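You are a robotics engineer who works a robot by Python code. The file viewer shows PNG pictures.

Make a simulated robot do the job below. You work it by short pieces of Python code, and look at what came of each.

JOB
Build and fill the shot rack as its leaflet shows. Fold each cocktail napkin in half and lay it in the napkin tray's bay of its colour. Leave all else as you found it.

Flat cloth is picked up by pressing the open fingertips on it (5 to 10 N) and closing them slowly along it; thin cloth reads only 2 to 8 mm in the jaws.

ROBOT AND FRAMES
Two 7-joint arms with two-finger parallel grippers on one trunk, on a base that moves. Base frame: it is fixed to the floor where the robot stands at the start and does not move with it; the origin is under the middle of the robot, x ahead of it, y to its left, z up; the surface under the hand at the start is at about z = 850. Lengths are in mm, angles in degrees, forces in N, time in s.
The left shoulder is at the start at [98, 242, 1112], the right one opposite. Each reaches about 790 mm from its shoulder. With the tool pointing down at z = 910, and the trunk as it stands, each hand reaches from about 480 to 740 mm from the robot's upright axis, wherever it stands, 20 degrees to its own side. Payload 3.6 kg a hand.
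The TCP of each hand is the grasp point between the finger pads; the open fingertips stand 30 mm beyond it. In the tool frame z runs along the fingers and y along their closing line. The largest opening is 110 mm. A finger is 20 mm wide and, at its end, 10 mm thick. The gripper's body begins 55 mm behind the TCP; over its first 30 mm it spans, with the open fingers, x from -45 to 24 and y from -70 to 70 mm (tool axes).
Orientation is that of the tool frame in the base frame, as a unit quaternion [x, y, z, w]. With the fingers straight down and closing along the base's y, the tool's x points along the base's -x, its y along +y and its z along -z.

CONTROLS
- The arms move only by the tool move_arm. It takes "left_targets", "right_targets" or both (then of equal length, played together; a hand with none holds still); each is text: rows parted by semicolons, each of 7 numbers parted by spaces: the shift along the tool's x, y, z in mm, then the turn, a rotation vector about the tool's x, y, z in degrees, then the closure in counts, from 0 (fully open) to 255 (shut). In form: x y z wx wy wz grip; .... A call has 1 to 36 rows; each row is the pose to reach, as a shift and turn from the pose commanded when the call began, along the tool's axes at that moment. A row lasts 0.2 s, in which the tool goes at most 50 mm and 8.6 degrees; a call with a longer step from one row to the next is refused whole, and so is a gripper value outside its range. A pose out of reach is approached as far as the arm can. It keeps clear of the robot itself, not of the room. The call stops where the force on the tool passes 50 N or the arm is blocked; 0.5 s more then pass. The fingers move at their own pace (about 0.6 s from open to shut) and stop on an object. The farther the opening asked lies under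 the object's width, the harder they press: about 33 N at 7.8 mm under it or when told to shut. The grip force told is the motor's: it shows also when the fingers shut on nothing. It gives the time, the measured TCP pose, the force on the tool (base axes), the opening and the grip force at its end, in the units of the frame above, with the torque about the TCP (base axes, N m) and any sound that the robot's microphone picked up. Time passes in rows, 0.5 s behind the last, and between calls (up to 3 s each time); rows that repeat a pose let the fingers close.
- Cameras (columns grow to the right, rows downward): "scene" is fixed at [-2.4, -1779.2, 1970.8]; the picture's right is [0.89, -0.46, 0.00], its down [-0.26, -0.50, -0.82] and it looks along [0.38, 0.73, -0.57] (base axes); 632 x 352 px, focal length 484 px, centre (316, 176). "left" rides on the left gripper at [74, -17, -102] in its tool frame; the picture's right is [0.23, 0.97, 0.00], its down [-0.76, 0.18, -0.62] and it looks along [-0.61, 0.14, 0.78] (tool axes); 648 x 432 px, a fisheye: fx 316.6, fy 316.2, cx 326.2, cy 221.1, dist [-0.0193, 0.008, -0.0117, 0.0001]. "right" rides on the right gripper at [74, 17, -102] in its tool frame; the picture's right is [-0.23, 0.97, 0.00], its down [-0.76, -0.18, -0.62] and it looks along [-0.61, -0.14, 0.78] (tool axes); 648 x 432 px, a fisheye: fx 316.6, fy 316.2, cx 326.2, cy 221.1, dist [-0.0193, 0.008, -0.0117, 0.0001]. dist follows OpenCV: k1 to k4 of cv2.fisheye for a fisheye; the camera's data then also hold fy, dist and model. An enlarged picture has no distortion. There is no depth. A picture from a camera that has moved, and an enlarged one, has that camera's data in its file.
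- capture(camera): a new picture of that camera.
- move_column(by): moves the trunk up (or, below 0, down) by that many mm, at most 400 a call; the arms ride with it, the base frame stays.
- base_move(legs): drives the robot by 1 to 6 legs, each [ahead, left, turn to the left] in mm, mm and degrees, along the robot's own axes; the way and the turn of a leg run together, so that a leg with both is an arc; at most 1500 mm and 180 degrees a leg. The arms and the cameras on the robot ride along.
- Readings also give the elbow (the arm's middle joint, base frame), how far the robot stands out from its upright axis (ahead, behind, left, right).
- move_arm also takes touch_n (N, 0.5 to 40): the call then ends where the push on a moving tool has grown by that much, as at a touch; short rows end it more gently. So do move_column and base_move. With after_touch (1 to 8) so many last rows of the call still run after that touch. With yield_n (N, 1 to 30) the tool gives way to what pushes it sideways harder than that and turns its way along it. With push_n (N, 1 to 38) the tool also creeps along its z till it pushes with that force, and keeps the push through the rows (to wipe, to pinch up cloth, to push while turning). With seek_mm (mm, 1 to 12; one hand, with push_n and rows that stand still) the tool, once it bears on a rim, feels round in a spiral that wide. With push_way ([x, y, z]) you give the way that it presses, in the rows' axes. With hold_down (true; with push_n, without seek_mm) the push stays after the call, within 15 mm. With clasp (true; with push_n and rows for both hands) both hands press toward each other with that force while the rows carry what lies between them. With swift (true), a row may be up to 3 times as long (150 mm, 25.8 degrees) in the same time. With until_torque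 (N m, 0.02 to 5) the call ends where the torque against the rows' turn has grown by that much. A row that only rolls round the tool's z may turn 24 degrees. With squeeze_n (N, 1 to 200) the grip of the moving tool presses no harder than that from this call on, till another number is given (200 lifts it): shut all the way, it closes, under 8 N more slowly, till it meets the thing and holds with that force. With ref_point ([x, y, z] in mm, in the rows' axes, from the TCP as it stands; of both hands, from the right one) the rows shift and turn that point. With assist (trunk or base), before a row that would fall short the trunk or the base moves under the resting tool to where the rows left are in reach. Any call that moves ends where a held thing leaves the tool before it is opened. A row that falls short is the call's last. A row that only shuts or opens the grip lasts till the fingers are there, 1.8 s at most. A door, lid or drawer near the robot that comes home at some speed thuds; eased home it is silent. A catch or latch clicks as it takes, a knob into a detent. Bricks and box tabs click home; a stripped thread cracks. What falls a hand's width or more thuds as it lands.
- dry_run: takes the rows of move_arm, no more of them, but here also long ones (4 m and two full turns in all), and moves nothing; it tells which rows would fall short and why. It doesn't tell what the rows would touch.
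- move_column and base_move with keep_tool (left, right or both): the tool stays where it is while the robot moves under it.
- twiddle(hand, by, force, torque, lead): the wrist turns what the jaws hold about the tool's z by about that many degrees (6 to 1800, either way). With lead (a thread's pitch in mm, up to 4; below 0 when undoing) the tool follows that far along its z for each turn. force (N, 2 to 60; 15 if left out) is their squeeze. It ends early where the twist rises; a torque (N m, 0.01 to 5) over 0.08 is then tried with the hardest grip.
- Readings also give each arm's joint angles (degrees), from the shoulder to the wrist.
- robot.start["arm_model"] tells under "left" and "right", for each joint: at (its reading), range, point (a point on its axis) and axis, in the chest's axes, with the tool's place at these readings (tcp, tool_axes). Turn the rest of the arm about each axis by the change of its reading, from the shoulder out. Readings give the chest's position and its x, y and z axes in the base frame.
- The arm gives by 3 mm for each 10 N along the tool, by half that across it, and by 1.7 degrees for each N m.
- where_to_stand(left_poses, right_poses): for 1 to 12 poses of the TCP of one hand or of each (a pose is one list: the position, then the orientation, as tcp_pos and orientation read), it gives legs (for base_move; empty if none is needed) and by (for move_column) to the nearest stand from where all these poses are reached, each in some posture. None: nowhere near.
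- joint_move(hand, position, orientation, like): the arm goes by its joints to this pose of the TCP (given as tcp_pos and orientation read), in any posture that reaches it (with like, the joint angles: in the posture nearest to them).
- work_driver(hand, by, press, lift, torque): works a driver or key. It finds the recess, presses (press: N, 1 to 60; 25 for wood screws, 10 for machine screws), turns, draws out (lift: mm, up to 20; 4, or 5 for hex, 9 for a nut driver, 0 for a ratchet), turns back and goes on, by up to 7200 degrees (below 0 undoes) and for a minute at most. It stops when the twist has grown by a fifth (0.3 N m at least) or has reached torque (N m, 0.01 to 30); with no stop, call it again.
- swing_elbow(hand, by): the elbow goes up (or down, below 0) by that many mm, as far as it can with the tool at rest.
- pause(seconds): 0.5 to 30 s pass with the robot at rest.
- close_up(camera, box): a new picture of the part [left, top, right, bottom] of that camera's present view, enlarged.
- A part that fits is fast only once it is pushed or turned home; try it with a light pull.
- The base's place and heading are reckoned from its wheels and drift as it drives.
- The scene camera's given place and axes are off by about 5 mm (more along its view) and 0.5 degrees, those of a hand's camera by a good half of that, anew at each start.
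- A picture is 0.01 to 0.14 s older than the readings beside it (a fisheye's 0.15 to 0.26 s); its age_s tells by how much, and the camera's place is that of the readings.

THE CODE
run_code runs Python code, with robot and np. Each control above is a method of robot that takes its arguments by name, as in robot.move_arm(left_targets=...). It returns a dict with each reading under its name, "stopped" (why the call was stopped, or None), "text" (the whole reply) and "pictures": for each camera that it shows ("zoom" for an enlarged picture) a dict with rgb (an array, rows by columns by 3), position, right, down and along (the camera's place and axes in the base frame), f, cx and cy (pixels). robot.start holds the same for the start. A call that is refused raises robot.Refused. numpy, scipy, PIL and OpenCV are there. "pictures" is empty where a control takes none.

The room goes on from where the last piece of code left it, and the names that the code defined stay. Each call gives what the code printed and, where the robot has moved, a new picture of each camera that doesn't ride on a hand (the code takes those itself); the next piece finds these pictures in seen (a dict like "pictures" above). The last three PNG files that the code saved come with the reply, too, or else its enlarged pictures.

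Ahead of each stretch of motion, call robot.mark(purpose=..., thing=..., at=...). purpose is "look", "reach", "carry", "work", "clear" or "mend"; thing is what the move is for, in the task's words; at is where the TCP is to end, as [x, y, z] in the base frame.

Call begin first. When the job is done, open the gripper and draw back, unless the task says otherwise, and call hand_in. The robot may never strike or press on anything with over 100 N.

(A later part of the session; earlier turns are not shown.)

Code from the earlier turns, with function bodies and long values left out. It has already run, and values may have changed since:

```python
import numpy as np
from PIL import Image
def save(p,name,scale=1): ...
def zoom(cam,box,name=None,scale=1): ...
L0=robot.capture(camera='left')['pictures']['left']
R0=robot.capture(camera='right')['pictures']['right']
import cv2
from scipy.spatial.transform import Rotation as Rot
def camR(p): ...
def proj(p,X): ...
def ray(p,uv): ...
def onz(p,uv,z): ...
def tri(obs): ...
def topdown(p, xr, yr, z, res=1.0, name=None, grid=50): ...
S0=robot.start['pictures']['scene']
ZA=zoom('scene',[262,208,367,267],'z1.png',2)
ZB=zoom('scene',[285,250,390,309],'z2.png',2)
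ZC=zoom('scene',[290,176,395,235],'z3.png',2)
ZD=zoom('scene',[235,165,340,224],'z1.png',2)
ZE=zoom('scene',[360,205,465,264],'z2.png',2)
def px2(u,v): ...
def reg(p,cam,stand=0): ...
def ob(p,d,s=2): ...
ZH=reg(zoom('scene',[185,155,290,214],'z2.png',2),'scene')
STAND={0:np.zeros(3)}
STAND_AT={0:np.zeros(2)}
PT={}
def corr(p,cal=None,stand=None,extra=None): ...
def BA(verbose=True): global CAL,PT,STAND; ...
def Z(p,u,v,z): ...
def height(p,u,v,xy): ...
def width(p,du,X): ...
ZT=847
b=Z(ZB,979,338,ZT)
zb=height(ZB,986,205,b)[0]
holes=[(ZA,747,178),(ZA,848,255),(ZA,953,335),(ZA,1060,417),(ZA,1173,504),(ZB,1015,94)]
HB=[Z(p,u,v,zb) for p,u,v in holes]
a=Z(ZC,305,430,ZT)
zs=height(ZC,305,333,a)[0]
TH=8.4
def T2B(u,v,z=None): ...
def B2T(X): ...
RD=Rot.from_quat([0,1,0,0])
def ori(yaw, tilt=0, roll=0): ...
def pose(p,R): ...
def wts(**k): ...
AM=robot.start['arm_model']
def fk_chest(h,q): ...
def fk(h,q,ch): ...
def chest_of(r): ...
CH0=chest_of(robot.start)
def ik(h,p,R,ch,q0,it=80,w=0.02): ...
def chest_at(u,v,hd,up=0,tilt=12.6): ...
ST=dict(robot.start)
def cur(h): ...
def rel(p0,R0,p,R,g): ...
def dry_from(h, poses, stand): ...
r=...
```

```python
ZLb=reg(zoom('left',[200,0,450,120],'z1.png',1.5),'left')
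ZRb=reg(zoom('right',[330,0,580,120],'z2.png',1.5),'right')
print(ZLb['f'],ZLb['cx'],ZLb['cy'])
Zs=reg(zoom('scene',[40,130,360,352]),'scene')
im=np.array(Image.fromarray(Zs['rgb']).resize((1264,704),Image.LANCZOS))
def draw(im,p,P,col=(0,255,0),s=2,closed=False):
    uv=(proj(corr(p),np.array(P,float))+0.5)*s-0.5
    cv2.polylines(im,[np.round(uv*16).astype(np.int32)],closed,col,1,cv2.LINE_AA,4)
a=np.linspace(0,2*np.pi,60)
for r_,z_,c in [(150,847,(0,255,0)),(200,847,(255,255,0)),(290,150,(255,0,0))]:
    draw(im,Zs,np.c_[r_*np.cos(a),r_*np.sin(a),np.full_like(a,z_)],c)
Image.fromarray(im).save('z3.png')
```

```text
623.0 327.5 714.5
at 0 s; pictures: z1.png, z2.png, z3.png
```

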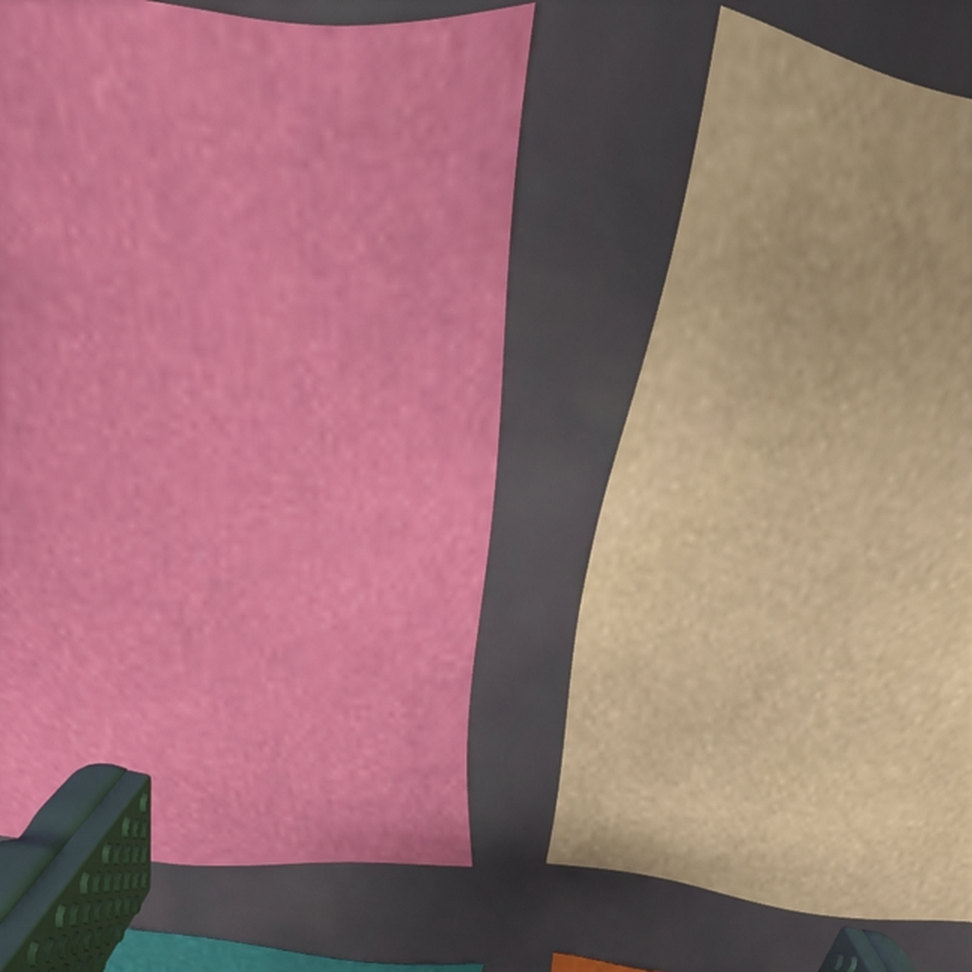

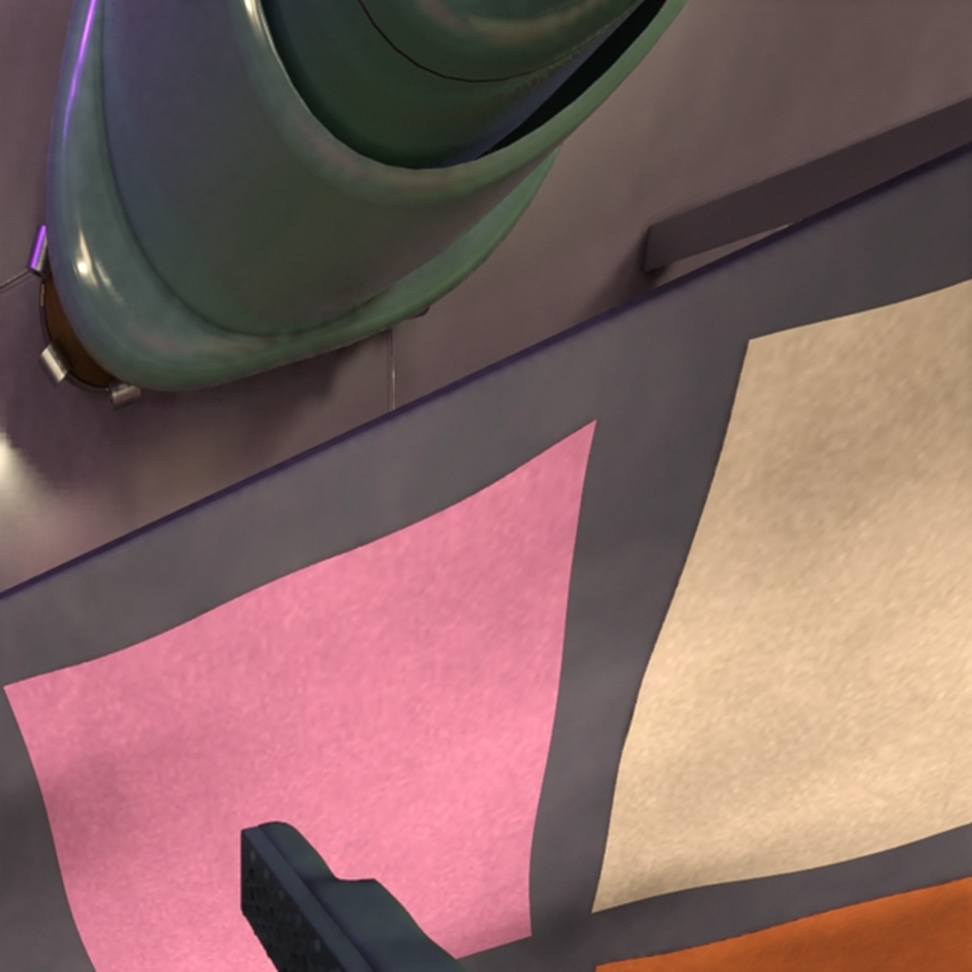

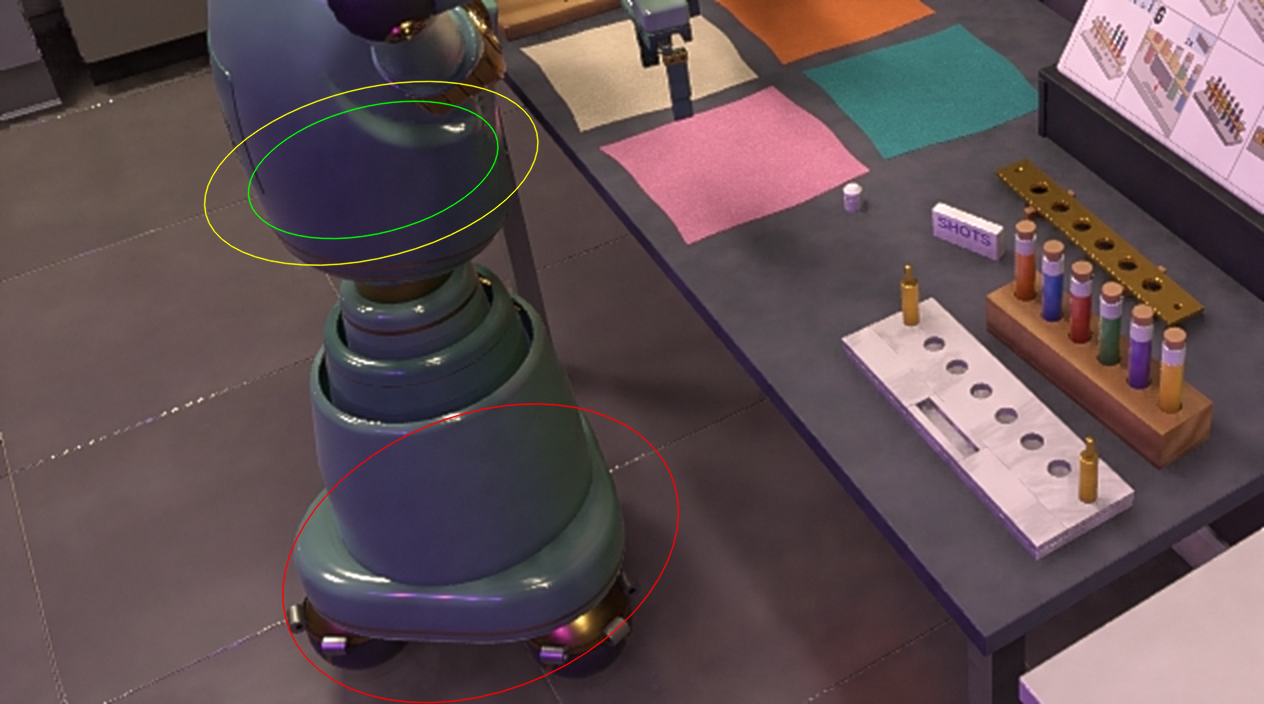

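```python
ZRc=reg(zoom('right',[340,0,647,200]),'right'); print(ZRc['f'],ZRc['cx'],ZRc['cy'])
im=np.array(Image.fromarray(ZRc['rgb']).resize((1296,1296),Image.LANCZOS))
a=np.linspace(-1.2,1.2,60)
for r_,z_,c in [(150,847,(0,255,0)),(175,847,(0,255,255)),(200,847,(255,255,0))]:
    draw(im,ZRc,np.c_[r_*np.cos(a),r_*np.sin(a),np.full_like(a,z_)],c)
Image.fromarray(im).save('z1.png')
rng=np.random.default_rng(0)
def sols(h,p,R,ch,n=30):
    rg=np.array(AM[h]['range']); out=[]
    for i in range(n):
        q,e=ik(h,np.array(p,float),R,ch,rng.uniform(rg[:,0],rg[:,1]),60)
        if e<0.5: out.append(q)
    out.sort(key=lambda q:-np.minimum(q-rg[:,0],rg[:,1]-q).min())
    return out
def show(h,p,R,ch,n=30,k=4):
    for q in sols(h,p,R,ch,n)[:k]: print('   ',q.round(0),'elbow T',B2T(fk(h,q,ch)[2][3]).round(0))
ch=chest_at(0,-620,8.4+20)
for nm,p,R in [('plate+',[723,-567,881],ori(96.6)),('plate-',[723,-567,881],ori(-83.4)),('rack+',[495,-762,940],ori(98.4)),('rack-',[495,-762,940],ori(-81.6)),('cap2',[940,-806,875],ori(38,45))]:
    print(nm); show('right',p,R,ch,20)
```

```text
308.5 -13.7 661.3
plate+
    [  65.   29.  -35.   86.  119. -157.   31.] elbow T [ 448. -861.  961.]
    [ 130.   29. -145.   86.  140.  -65.  -16.] elbow T [ 469. -852. 1221.]
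    [  75.   38.  -54.   86. -162.  133.  101.] elbow T [ 462. -892. 1007.]
    [ 131.   29. -146.   86.  -74.   64.  128.] elbow T [ 469. -850. 1223.]
plate-
    [  87.   42.  -73.   86. -141.  117.  -66.] elbow T [ 471. -906. 1052.]
    [ 125.   34. -135.   86.  -87.   73.  -50.] elbow T [ 474. -873. 1197.]
    [ 128.   32. -140.   86.  137.  -69.  167.] elbow T [ 472. -864. 1209.]
    [-55. 146.  45.  86. 134. -72. 170.] elbow T [ 473. -872. 1198.]
rack+
rack-
cap2
    [  71.   18.   57.   55.   32. -100.  -35.] elbow T [ 458. -839.  974.]
    [ 92.  65. -96.  54. -69.  41. 132.] elbow T [  415. -1015.  1081.]
    [105.  17. 119.  55. -39. -77. -76.] elbow T [ 491. -822. 1110.]
    [ 107.   63. -124.   54.  -45.   34.  125.] elbow T [  424. -1007.  1109.]
at 0 s; pictures: z1.png
```

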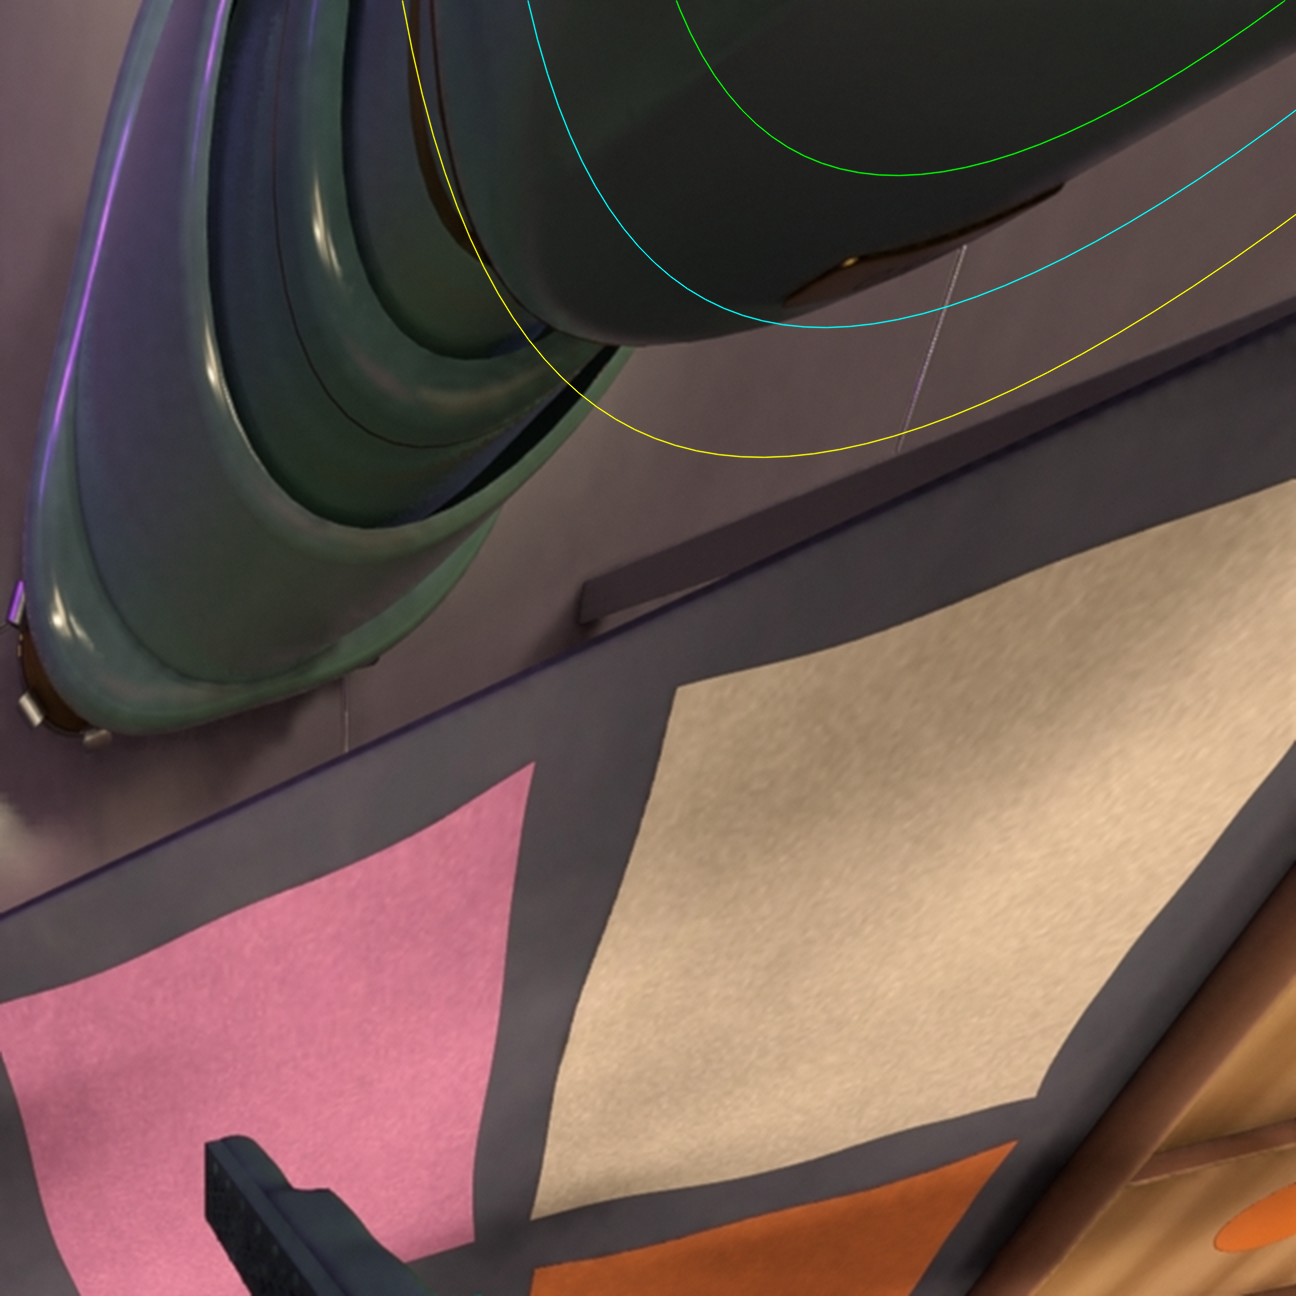

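```python
stand=(0,-780,8.4)
for yw in (90,-90):
    print('yaw',yw)
    o=ori(8.4+yw); op=ori(6.6+yw)
    seq=[([723,-567,1020],op),([723,-567,881],op),([723,-567,1030],op),([495,-762,1030],o),([495,-762,940],o),([495,-762,1000],o),
      ([506,-364,1000],o),([506,-364,880],o),([506,-364,990],o),([473,-609,990],o),([473,-609,955],o),([473,-609,1040],o),
      ([606,-743,1040],o),([606,-743,965],o),([606,-743,1030],o),([479,-653,1070],o),([479,-653,965],o),([479,-653,1040],o),
      ([634,-872,1040],o),([634,-872,965],o),([634,-872,1030],o),([511,-871,1070],o),([511,-871,965],o),([511,-871,1040],o)]
    for a,b in ((0,6),(6,12),(12,18),(18,24)): dry_from('left',seq[a:b],stand)
    ch=chest_at(*stand); q=np.array(robot.start['left_joint angles'])
    for p,R in seq[:6]+seq[7:8]+seq[10:11]+seq[15:17]+seq[19:22]:
        q,e=ik('left',np.array(p,float),R,ch,q); print(p,q.round(0),round(e,1),B2T(fk('left',q,ch)[2][3]).round(0))
print('white table',B2T(Z(Zs,1020,683,847)),B2T(Z(Zs,1020,683,800)))
```

```text
yaw 90
every row is in reach
every row is in reach
every row is in reach
left hand would fall short: row 1, 2, 3 (row 1: joint 2 at its end (1 is at the shoulder); short by 10.0 mm and 5.0 degrees; another posture of the arm reaches the last pose; with assist the robot looks for a place from which the rows are in reach)
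[723, -567, 1020] [ 121.   13. -106.   57. -104.  109.  -85.] 0.0 [ 399. -495. 1200.]
[723, -567, 881] [ 106.   14. -106.   61. -108.   94.  -75.] 0.0 [ 411. -487. 1123.]
[723, -567, 1030] [ 122.   13. -106.   56. -104.  110.  -86.] 0.0 [ 398. -497. 1206.]
[495, -762, 1030] [ 123.    6.  -89.  105. -103.  106.  -25.] 0.0 [ 395. -537. 1222.]
[495, -762, 940] [ 114.    5.  -97.  108. -111.   98.  -18.] 0.0 [ 410. -541. 1169.]
[495, -762, 1000] [ 120.    5.  -92.  106. -105.  103.  -22.] 0.0 [ 401. -538. 1205.]
[506, -364, 880] [ 118.   70. -116.  117. -118.   92.  -72.] 0.0 [ 231. -253. 1134.]
[473, -609, 955] [ 118.   35.  -99.  130. -110.   98.  -27.] 0.0 [ 366. -384. 1181.]
[479, -653, 1070] [130.  26. -89. 118. -97. 109. -33.] 0.0 [ 361. -427. 1248.]
[479, -653, 965] [ 119.   26.  -97.  124. -108.   98.  -23.] 0.0 [ 385. -429. 1191.]
[634, -872, 965] [ 109.  -22.  -90.   50. -120.  110.  -54.] 7.0 [ 379. -682. 1142.]
[634, -872, 1030] [ 118.  -22.  -90.   48. -113.  114.  -57.] 10.7 [ 370. -682. 1185.]
[511, -871, 1070] [ 123.  -16.  -82.   77. -112.  119.  -36.] 0.0 [ 375. -650. 1217.]
yaw -90
left hand would fall short: row 1, 2, 3, 4, 5, 6 (row 1: joint 7 at its end (1 is at the shoulder); short by 206.0 mm and 62.0 degrees; another posture of the arm reaches the last pose; with assist the robot looks for a place from which the rows are in reach)
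left hand would fall short: row 1, 2, 3, 4, 5, 6 (row 1: joint 7 at its end (1 is at the shoulder); short by 250.0 mm and 53.0 degrees; another posture of the arm reaches the last pose; with assist the robot looks for a place from which the rows are in reach)
left hand would fall short: row 1, 2, 3, 4, 5, 6 (row 1: joint 7 at its end (1 is at the shoulder); short by 66.0 mm and 51.0 degrees; another posture of the arm reaches the last pose; with assist the robot looks for a place from which the rows are in reach)
left hand would fall short: row 1, 2, 3, 4, 5, 6 (row 1: joint 7 at its end (1 is at the shoulder); short by 92.0 mm and 54.0 degrees; another posture of the arm reaches the last pose; with assist the robot looks for a place from which the rows are in reach)
[723, -567, 1020] [ 169.    9. -146.  104.  -87.   12. -171.] 255.3 [ 248. -504. 1387.]
[723, -567, 881] [ 149.   -1. -146.   99.  -87.    6. -171.] 222.7 [ 334. -560. 1322.]
[723, -567, 1030] [ 169.    8. -146.  104.  -87.   11. -171.] 251.2 [ 248. -508. 1388.]
[495, -762, 1030] [ 154.    5. -116.  117.  -77.   56. -171.] 89.8 [ 305. -535. 1351.]
[495, -762, 940] [ 145.   -1. -123.  115.  -83.   51. -171.] 73.6 [ 341. -566. 1312.]
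[495, -762, 1000] [ 152.    5. -120.  116.  -79.   55. -171.] 96.7 [ 315. -537. 1342.]
[506, -364, 880] [ 134.   42. -146.  133. -136.   69. -171.] 143.4 [ 320. -339. 1217.]
[473, -609, 955] [ 168.    6. -146.  138.  -82.   25. -171.] 70.4 [ 254. -522. 1386.]
[479, -653, 1070] [ 168.   23. -125.  133.  -79.   56. -171.] 115.4 [ 241. -440. 1375.]
[479, -653, 965] [ 145.   20. -122.  134. -101.   61. -171.] 63.7 [ 334. -455. 1306.]
[634, -872, 965] [ 135.   -8. -118.   82.  -97.   58. -171.] 160.4 [ 367. -608. 1264.]
[634, -872, 1030] [ 139.   -3. -111.   83.  -97.   64. -171.] 184.0 [ 357. -580. 1289.]
[511, -871, 1070] [ 135.   -1.  -92.   94.  -97.   83. -171.] 129.9 [ 365. -571. 1279.]
white table [  213.5 -1098.5   847. ] [  233.5 -1070.8   800. ]
at 0 s; pictures: scene
```

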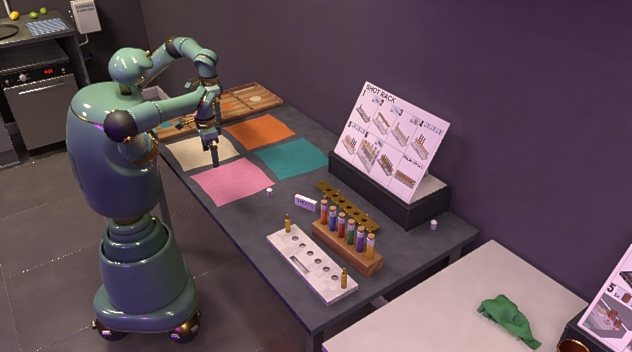

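```python
def boxpts(x,y,z):
    return np.array([[a,b,c] for a in x for b in y for c in z],float)
EDG=[(0,1),(2,3),(4,5),(6,7),(0,2),(1,3),(4,6),(5,7),(0,4),(1,5),(2,6),(3,7)]
def drawbox(im,p,P,col=(0,255,0),s=2):
    for i,j in EDG: draw(im,p,np.linspace(P[i],P[j],6),col,s)
def gripper(h,w):
    sy=17 if h=='right' else -17
    return {'f1':boxpts((-10,10),(w/2,w/2+10),(5,30)),'f2':boxpts((-10,10),(-w/2-10,-w/2),(5,30)),
            'g1':boxpts((-12,12),(w/2,w/2+16),(-55,5)),'g2':boxpts((-12,12),(-w/2-16,-w/2),(-55,5)),
            'body':boxpts((-24,24),(-62,62),(-110,-55)),'back':boxpts((-45,-24),(-35,35),(-125,-70)),
            'cam':boxpts((60,100),(sy-22,sy+22),(-130,-88))}
def big(p,s=2): return np.array(Image.fromarray(p['rgb']).resize((p['rgb'].shape[1]*s,p['rgb'].shape[0]*s),Image.LANCZOS))
Zg=reg(zoom('scene',[160,105,265,170]),'scene'); im=big(Zg)
p0,R0_=cur('right')
for k,P in gripper('right',110).items(): drawbox(im,Zg,R0_.apply(P)+p0)
Image.fromarray(im).save('z1.png'); save(Zg,'z2.png',2)
def to_tool(h,p,uv,axis,val):
    t,R=cur(h); q=corr(p); o=R.inv().apply(q['position']-t); d=R.inv().apply(ray(q,px2(*uv))); return o+d*(val-o[axis])/d[axis]
print([to_tool('left',L0,uv,2,-55) for uv in [(250,440),(1055,570)]],[to_tool('right',R0,uv,2,-55) for uv in [(255,595),(1062,473)]])
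print([to_tool('left',L0,uv,0,24) for uv in [(250,440),(1055,570),(183,552),(1101,672)]])
Zl=reg(zoom('scene',[325,75,460,230],'z3.png',2),'scene')
```

```text
[array([ 27.6, -51.7, -55. ]), array([ 28. ,  51.7, -55. ])] [array([ 23.8, -53.1, -55. ]), array([ 23.3,  55.5, -55. ])]
[array([ 24. , -54.4, -51.4]), array([ 24. ,  57.7, -50.9]), array([ 24. , -53.9, -69.6]), array([ 24. ,  57.4, -69.9])]
at 0 s; pictures: z1.png, z2.png, z3.png
```

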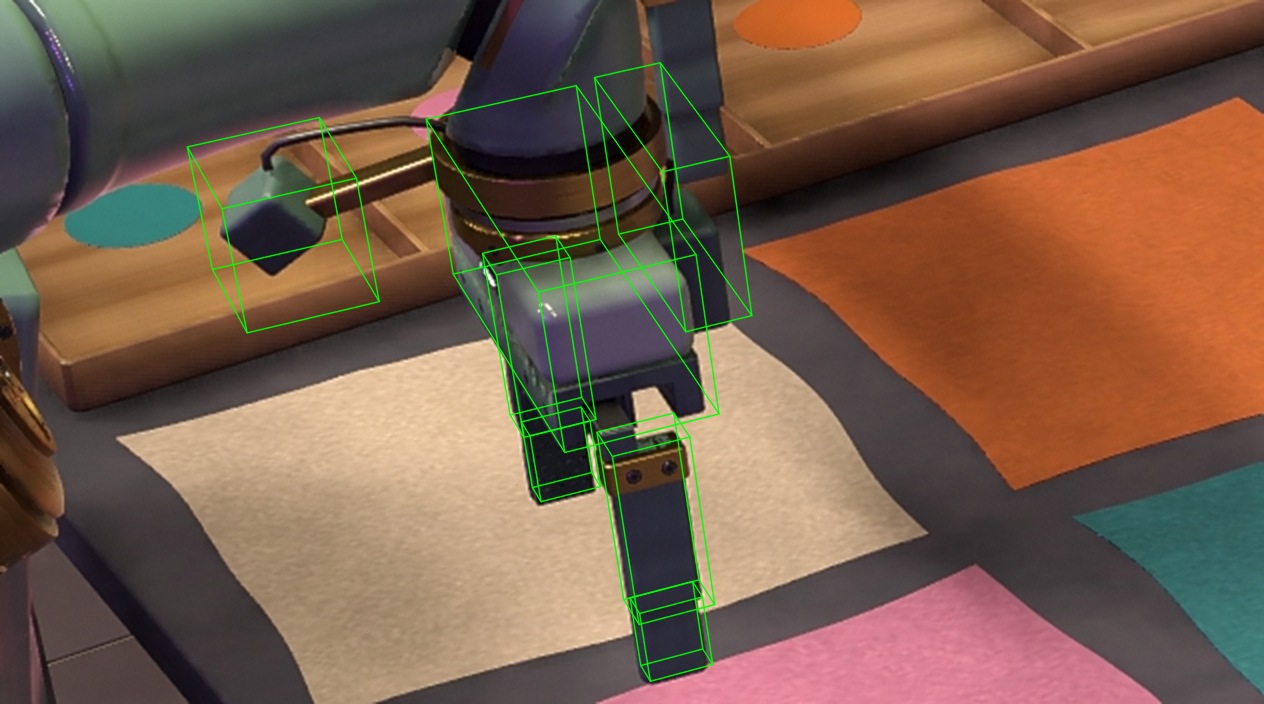

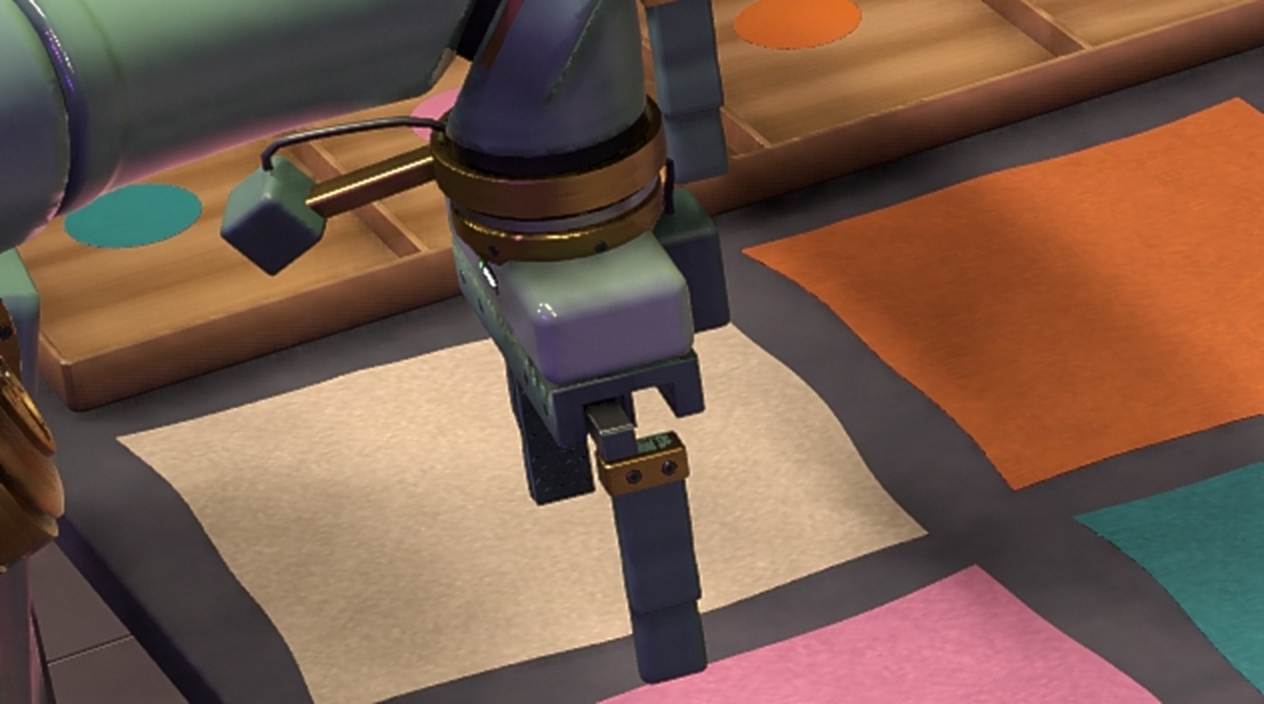

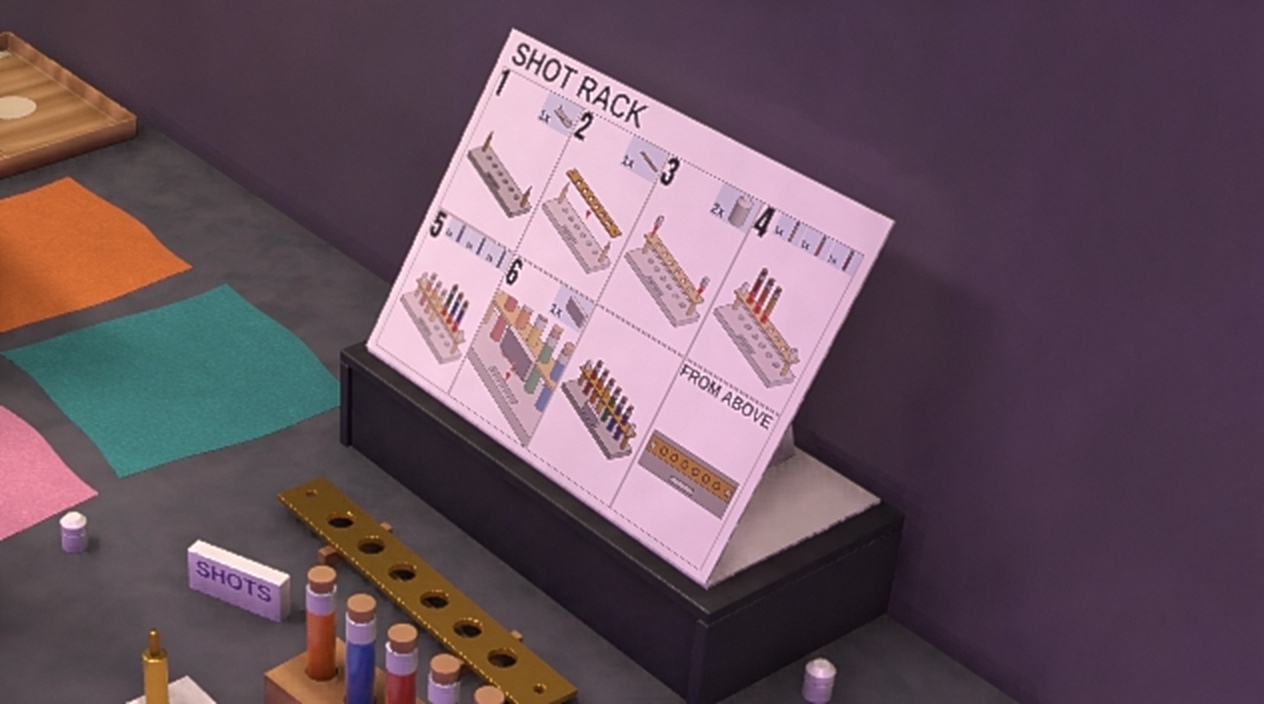

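```python
Zw=reg(zoom('scene',[85,280,215,352],'z1.png',2),'scene')
Zq=reg(zoom('scene',[270,293,375,352],'z2.png',2),'scene')
print('leaflet',B2T(Z(Zl,706,585,948)),B2T(Z(Zl,367,347,948)))
q=corr(Zl); d=ray(q,px2(895,221)); o=q['position']; v0=B2T(Z(Zl,706,585,948))[1]; t=(v0-B2T(o)[1])/B2T(d)[1]; print('leaflet top',B2T(o+t*d))
print('box side',B2T(Z(ZE,600,304,847)),B2T(Z(ZE,1063,62,847)))
CAP2=Z(ZE,890,192,876.5)
for stand in [(0,-720,8.4+25),(0,-740,8.4+30),(0,-700,8.4+20)]:
  for a,T in [(60,40),(65,45),(70,35)]:
    R=ori(8.4+a,T); zt=R.apply([0,0,1]); g=np.r_[CAP2[:2],865]-20*zt
    print(stand,a,T,end=' ')
    r=dry_from('right',[(T2B(560,-1120,1090),ori(8.4+a,T*0.6)),(g-80*zt,R),(g,R)],stand)
```

```text
leaflet [ 739.6 -874.5  948. ] [ 739.2 -454.1  948. ]
leaflet top [ 890.2 -874.5 1208.1]
box side [ 735.4 -898.4  847. ] [ 930.1 -900.5  847. ]
(0, -720, 33.4) 60 40 every row is in reach
(0, -720, 33.4) 65 45 every row is in reach
(0, -720, 33.4) 70 35 every row is in reach
(0, -740, 38.4) 60 40 every row is in reach
(0, -740, 38.4) 65 45 every row is in reach
(0, -740, 38.4) 70 35 every row is in reach
(0, -700, 28.4) 60 40 every row is in reach
(0, -700, 28.4) 65 45 every row is in reach
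(0, -700, 28.4) 70 35 right hand would fall short: row 2, 3 (row 2: the arm is stretched; short by 11.0 mm and 1.0 degrees; the last pose is in reach with the trunk moved by -50.0 mm; with assist the robot looks for a place from which the rows are in reach)
at 0 s; pictures: scene, z1.png, z2.png
```

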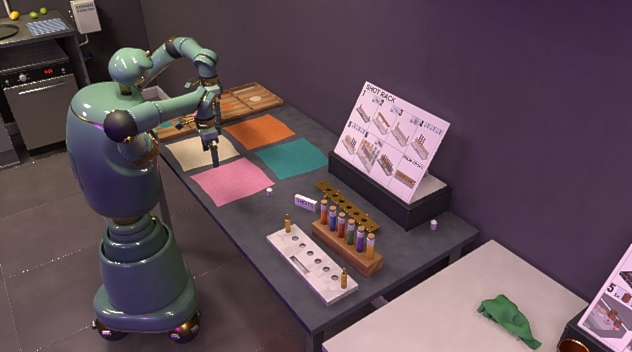

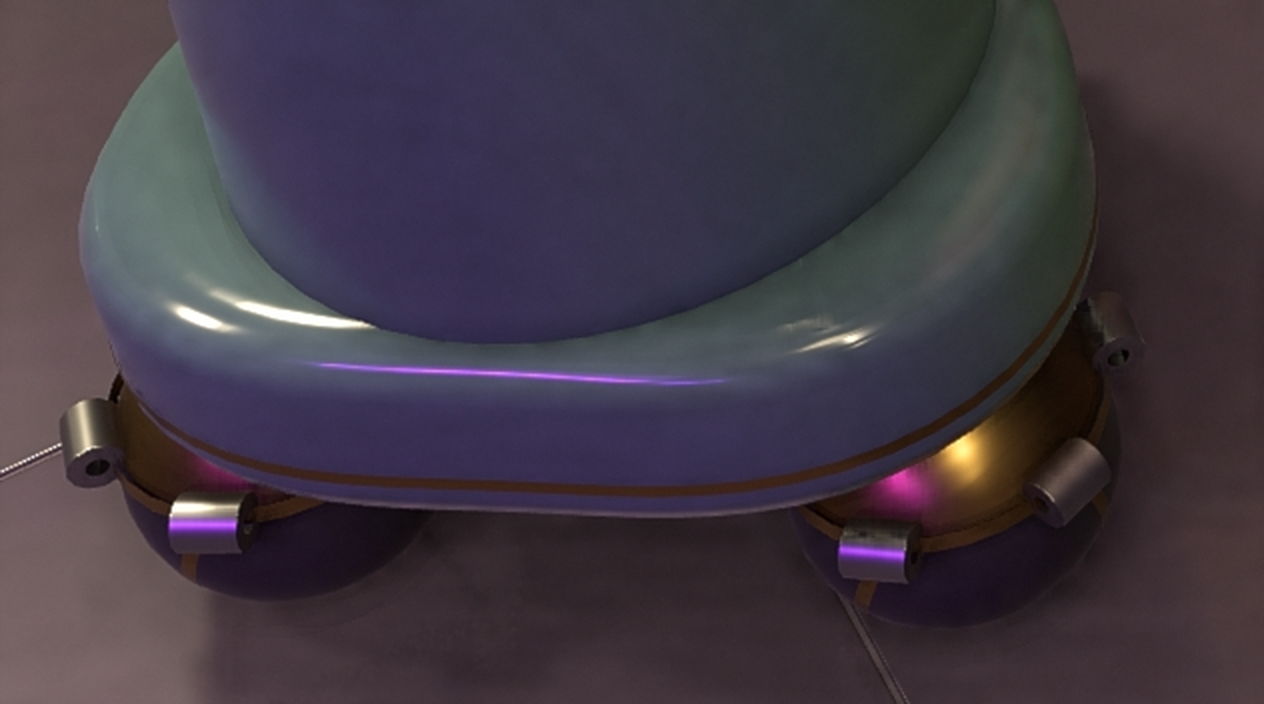

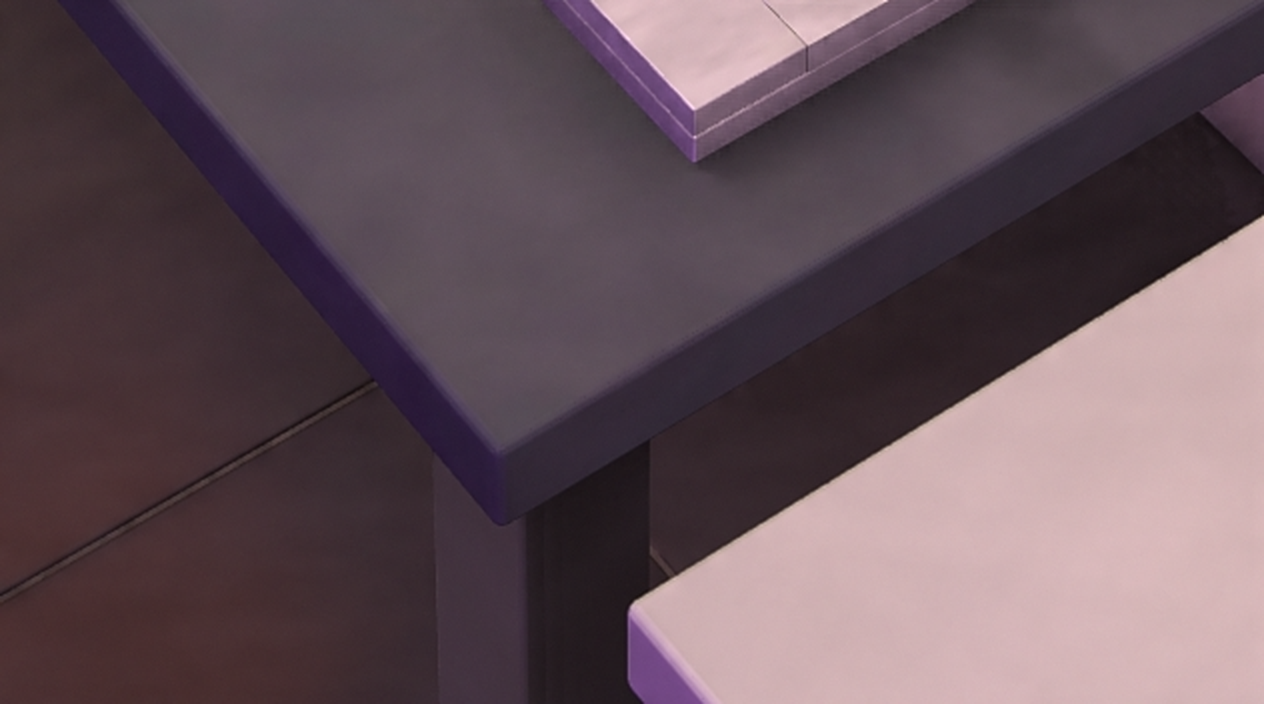

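```python
wf=Z(Zw,955,462,70); wr=Z(Zw,280,440,70); print(wf,wr,width(Zw,330,wf))
c=Z(Zq,502,452,847); print('corner',B2T(c),height(Zq,502,525,c))
for stand in [(0,-700,8.4+22),(0,-720,8.4+25),(0,-830,8.4)]:
    w=Rot.from_euler('z',stand[2]-TH,degrees=True).apply([wf[0]+3.3,wf[1]-2.1,0])[:2]+stand[:2]; print(stand,w)
# left arm from stand A
for stand in [(0,-830,8.4),(0,-820,6.4)]:
    o=ori(98.4); op=ori(96.6)
    seq=[([723,-567,1020],op),([723,-567,881],op),([723,-567,1030],op),([495,-762,1030],o),([495,-762,940],o),([495,-762,1000],o),
      ([506,-364,1000],o),([506,-364,880],o),([506,-364,990],o),([473,-609,990],o),([473,-609,955],o),([473,-609,1040],o),
      ([606,-743,1040],o),([606,-743,965],o),([606,-743,1030],o),([479,-653,1070],o),([479,-653,965],o),([479,-653,1040],o),
      ([634,-872,1040],o),([634,-872,965],o),([634,-872,1030],o),([511,-871,1070],o),([511,-871,965],o),([511,-871,1040],o)]
    for a,b in ((0,6),(6,12),(12,18),(18,24)): dry_from('left',seq[a:b],stand)
    for a in (90,110,130):
        R=ori(8.4+a,42); zt=R.apply([0,0,1]); g=np.r_[PT['tipR'][:2],944]-20*zt
        print(a,end=' '); dry_from('right',[(T2B(500,-1130,1050),ori(8.4+70,42)),(g+[0,0,50],R),(g,R),(g-60*zt,R)],stand)
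```

```text
[  90.6 -159.1   70. ] [-202.5    7.4   70. ] 161.58956859755506
corner [  216.9 -1043.4   847. ] (np.float64(820.2025646124032), np.float64(0.39861933148827183))
(0, -700, 30.4) [ 147.4 -814.3]
(0, -720, 33.4) [ 153.2 -826.4]
(0, -830, 8.4) [  93.9 -991.2]
every row is in reach
every row is in reach
every row is in reach
every row is in reach
90 every row is in reach
110 every row is in reach
130 right hand would fall short: row 2, 4 (row 2: joint 1, 5 at its end (1 is at the shoulder); short by 10.0 mm and 4.0 degrees; another posture of the arm reaches the last pose; with assist the robot looks for a place from which the rows are in reach)
every row is in reach
every row is in reach
every row is in reach
every row is in reach
90 every row is in reach
110 every row is in reach
130 right hand would fall short: row 2, 4 (row 2: joint 1, 5 at its end (1 is at the shoulder); short by 20.0 mm and 8.0 degrees; another posture of the arm reaches the last pose; with assist the robot looks for a place from which the rows are in reach)
at 0 s; pictures: scene
```

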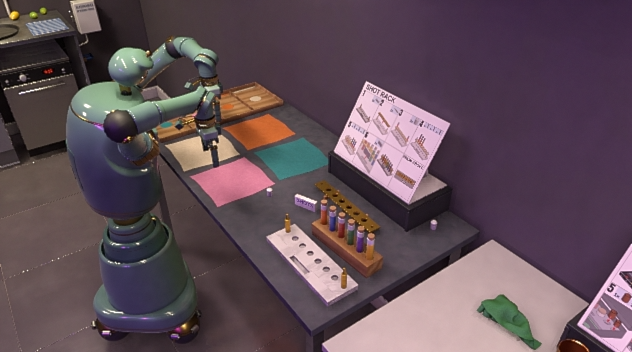

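```python
from scipy.spatial.transform import Slerp
GRIP={'left':0,'right':0}
def cnt(w): return int(round(np.clip(255*(1-w/110.),0,255)))
def upd(r,show=True):
    global ST
    ST={**ST,**{k:v for k,v in r.items() if k not in('pictures',)}}
    if show: brief(r)
    return r
def brief(r):
    s='t %.1f stopped %s'%(r.get('t',0),r.get('stopped'))
    for h in ('left','right'):
        if h+'_tcp_pos' in r:
            R=Rot.from_quat(r[h+'_orientation']); e=(R*RD.inv()).as_euler('ZYX',degrees=True)
            s+='\n %s T%s yaw %.1f tilt %.1f roll %.1f F%s w %.1f gf %.1f q %s'%(h,B2T(r[h+'_tcp_pos']),e[0]-TH,-e[1],e[2],np.array(r[h+'_force']),r[h+'_grip_width'],r[h+'_grip_force'],np.round(r[h+'_joint angles']).astype(int))
    known=('t:','left_','right_','trunk travel','robot x','stands out','chest ')
    extra=[l for l in r['text'].split('\n') if l.strip() and not l.startswith(known)]
    if extra: s+='\n '+' | '.join(extra)
    print(s)
def arc_leg(u,v,hd,frm=None):
    x,y,h=ST['robot x, y, heading'] if frm is None else frm
    d=T2B(u,v)-[x,y]; t=hd-h; a=np.radians(h+t/2); k=np.sinc(t/360.)
    return [float((d[0]*np.cos(a)+d[1]*np.sin(a))/k),float((-d[0]*np.sin(a)+d[1]*np.cos(a))/k),float(t)]
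leg=arc_leg(0,-720,33.4); print(leg)
robot.mark(purpose='reach',thing='far cap of the shot rack',at=[float(x) for x in T2B(430,-908,1098)])
r=upd(robot.base_move(legs=[leg])); print(r['robot x, y, heading'],B2T(r['robot x, y, heading'][:2]),r['chest position'],r['trunk travel left (down, up)'])
CURST=1; STAND[1]=np.zeros(3); STAND_AT[1]=np.array(r['robot x, y, heading'][:2])
def cap(cam,name=None,s=2):
    p=reg(robot.capture(camera=cam)['pictures'][cam],cam,CURST)
    if cam!='scene': p['tcp']=cur(cam)
    if name: save(p,name,s)
    return p
L1=cap('left','l.png'); R1=cap('right','r.png')
```

```text
[-103.4533036556439, -725.4975058165434, 33.3]
t 5.3 stopped None
 left T[ 399.3 -609.4 1117.7] yaw 23.9 tilt -0.1 roll 0.0 F[-1.2 -0.5 -0.5] w 109.9 gf 0.1 q [ 136    0  -90   85  -94  113 -131]
 right T[ 419.2 -902.2 1099. ] yaw 23.8 tilt 0.1 roll -0.0 F[-0.1  0.  -0.6] w 109.8 gf 0.0 q [ 35 133  -3 133 164 -96  58]
[100.6, -694.6, 32.1] [  -1.9 -701.8] [167.6, -656.5, 1115.9] [-230.0, 534.0]
at 5 s; pictures: scene, l.png, r.png
```

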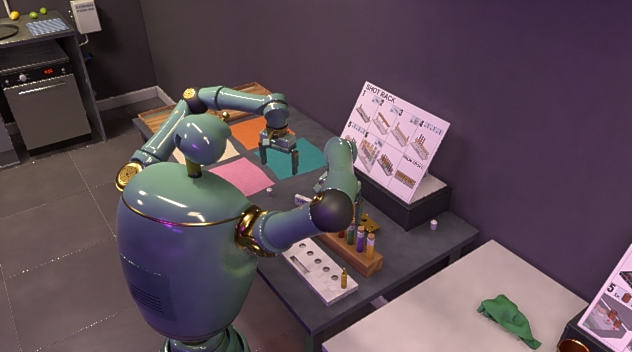

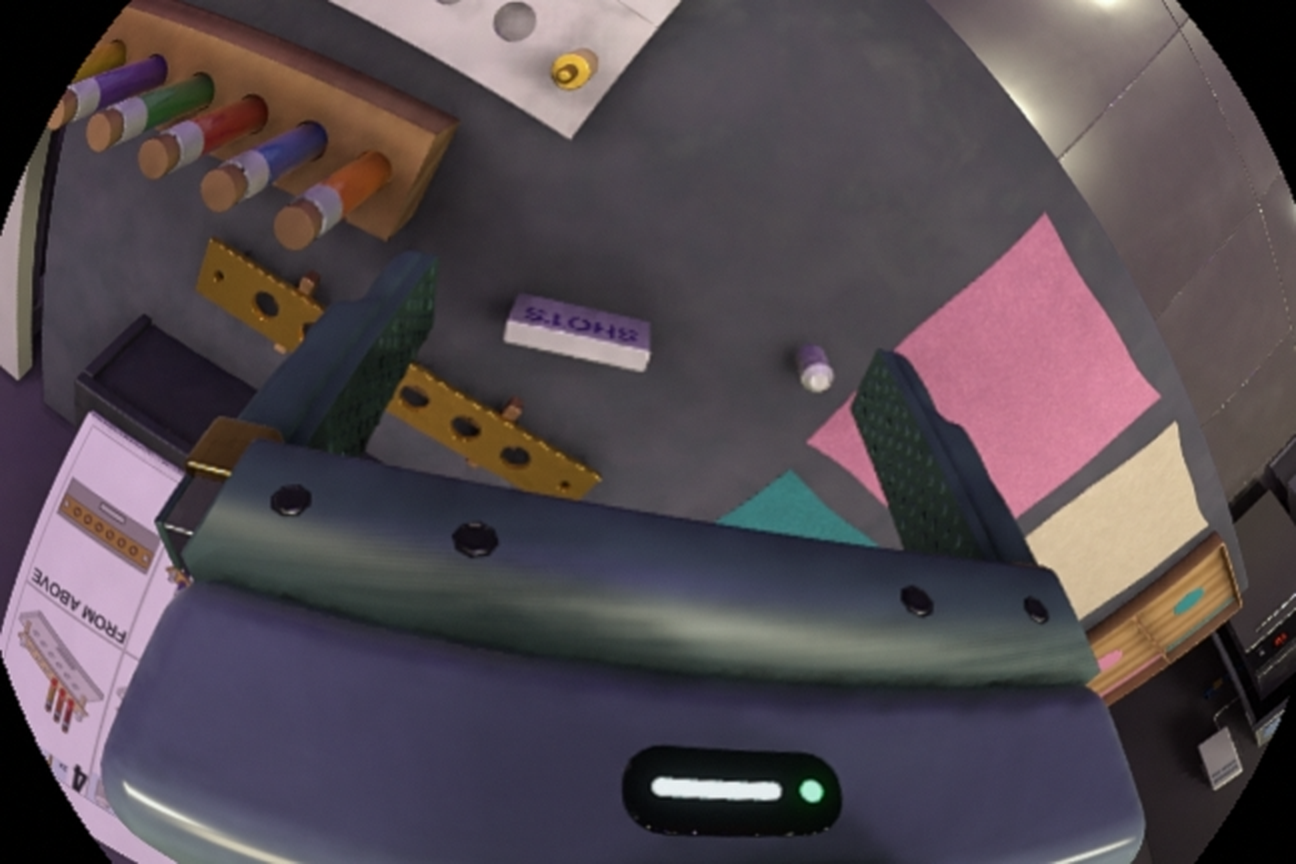

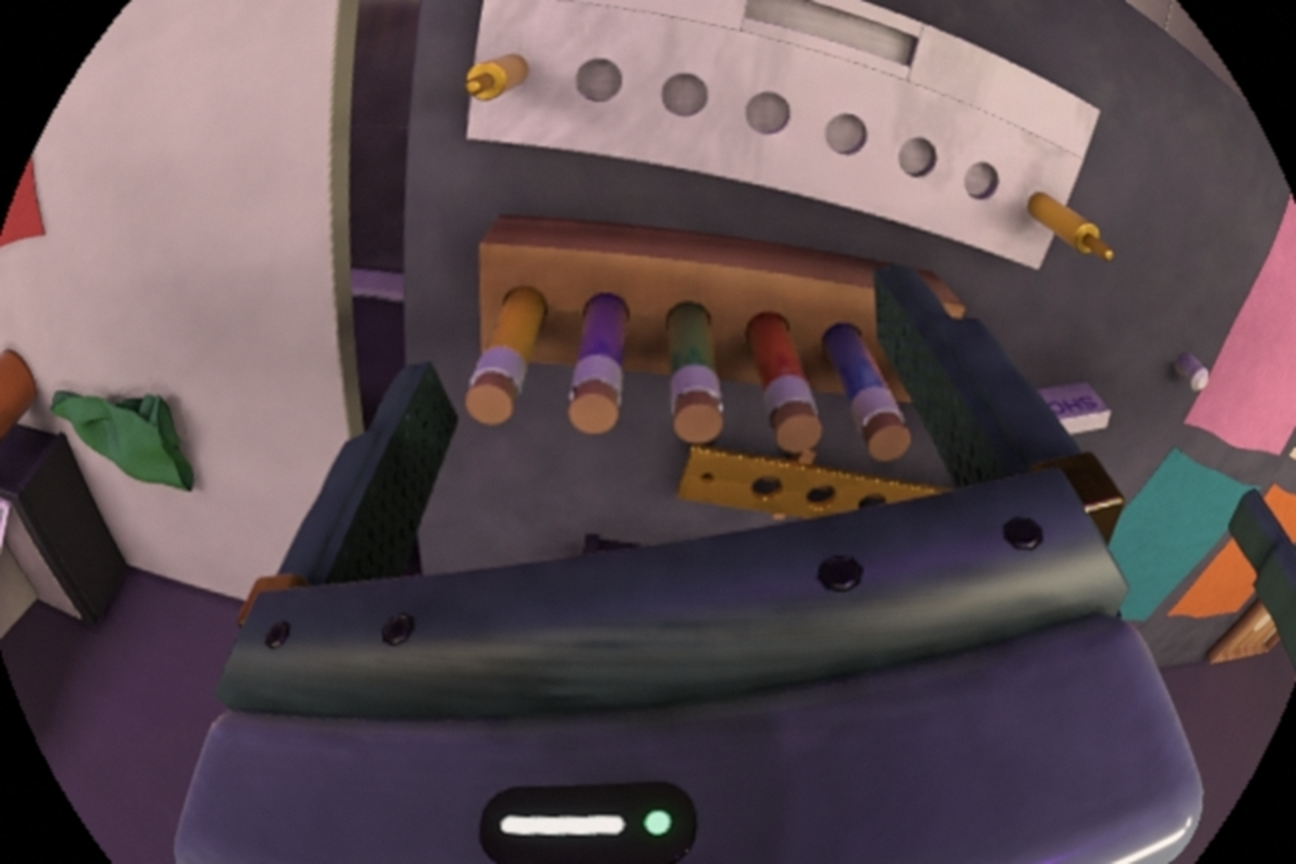

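```python
def zz(cam,box,name=None,s=2):
    p=reg(zoom(cam,box,name,s),cam,CURST)
    if cam!='scene': p['tcp']=cur(cam)
    return p
ZR1a=zz('right',[222,0,420,150],'z1.png'); ZR1b=zz('right',[400,10,570,150],'z2.png'); ZR1c=zz('right',[200,130,470,280],'z3.png')
ZL1a=zz('left',[190,0,350,100]); ZL1b=zz('left',[220,120,430,260]); ZL1c=zz('left',[50,30,220,190])
```

```text
at 5 s; pictures: z1.png, z2.png, z3.png
```

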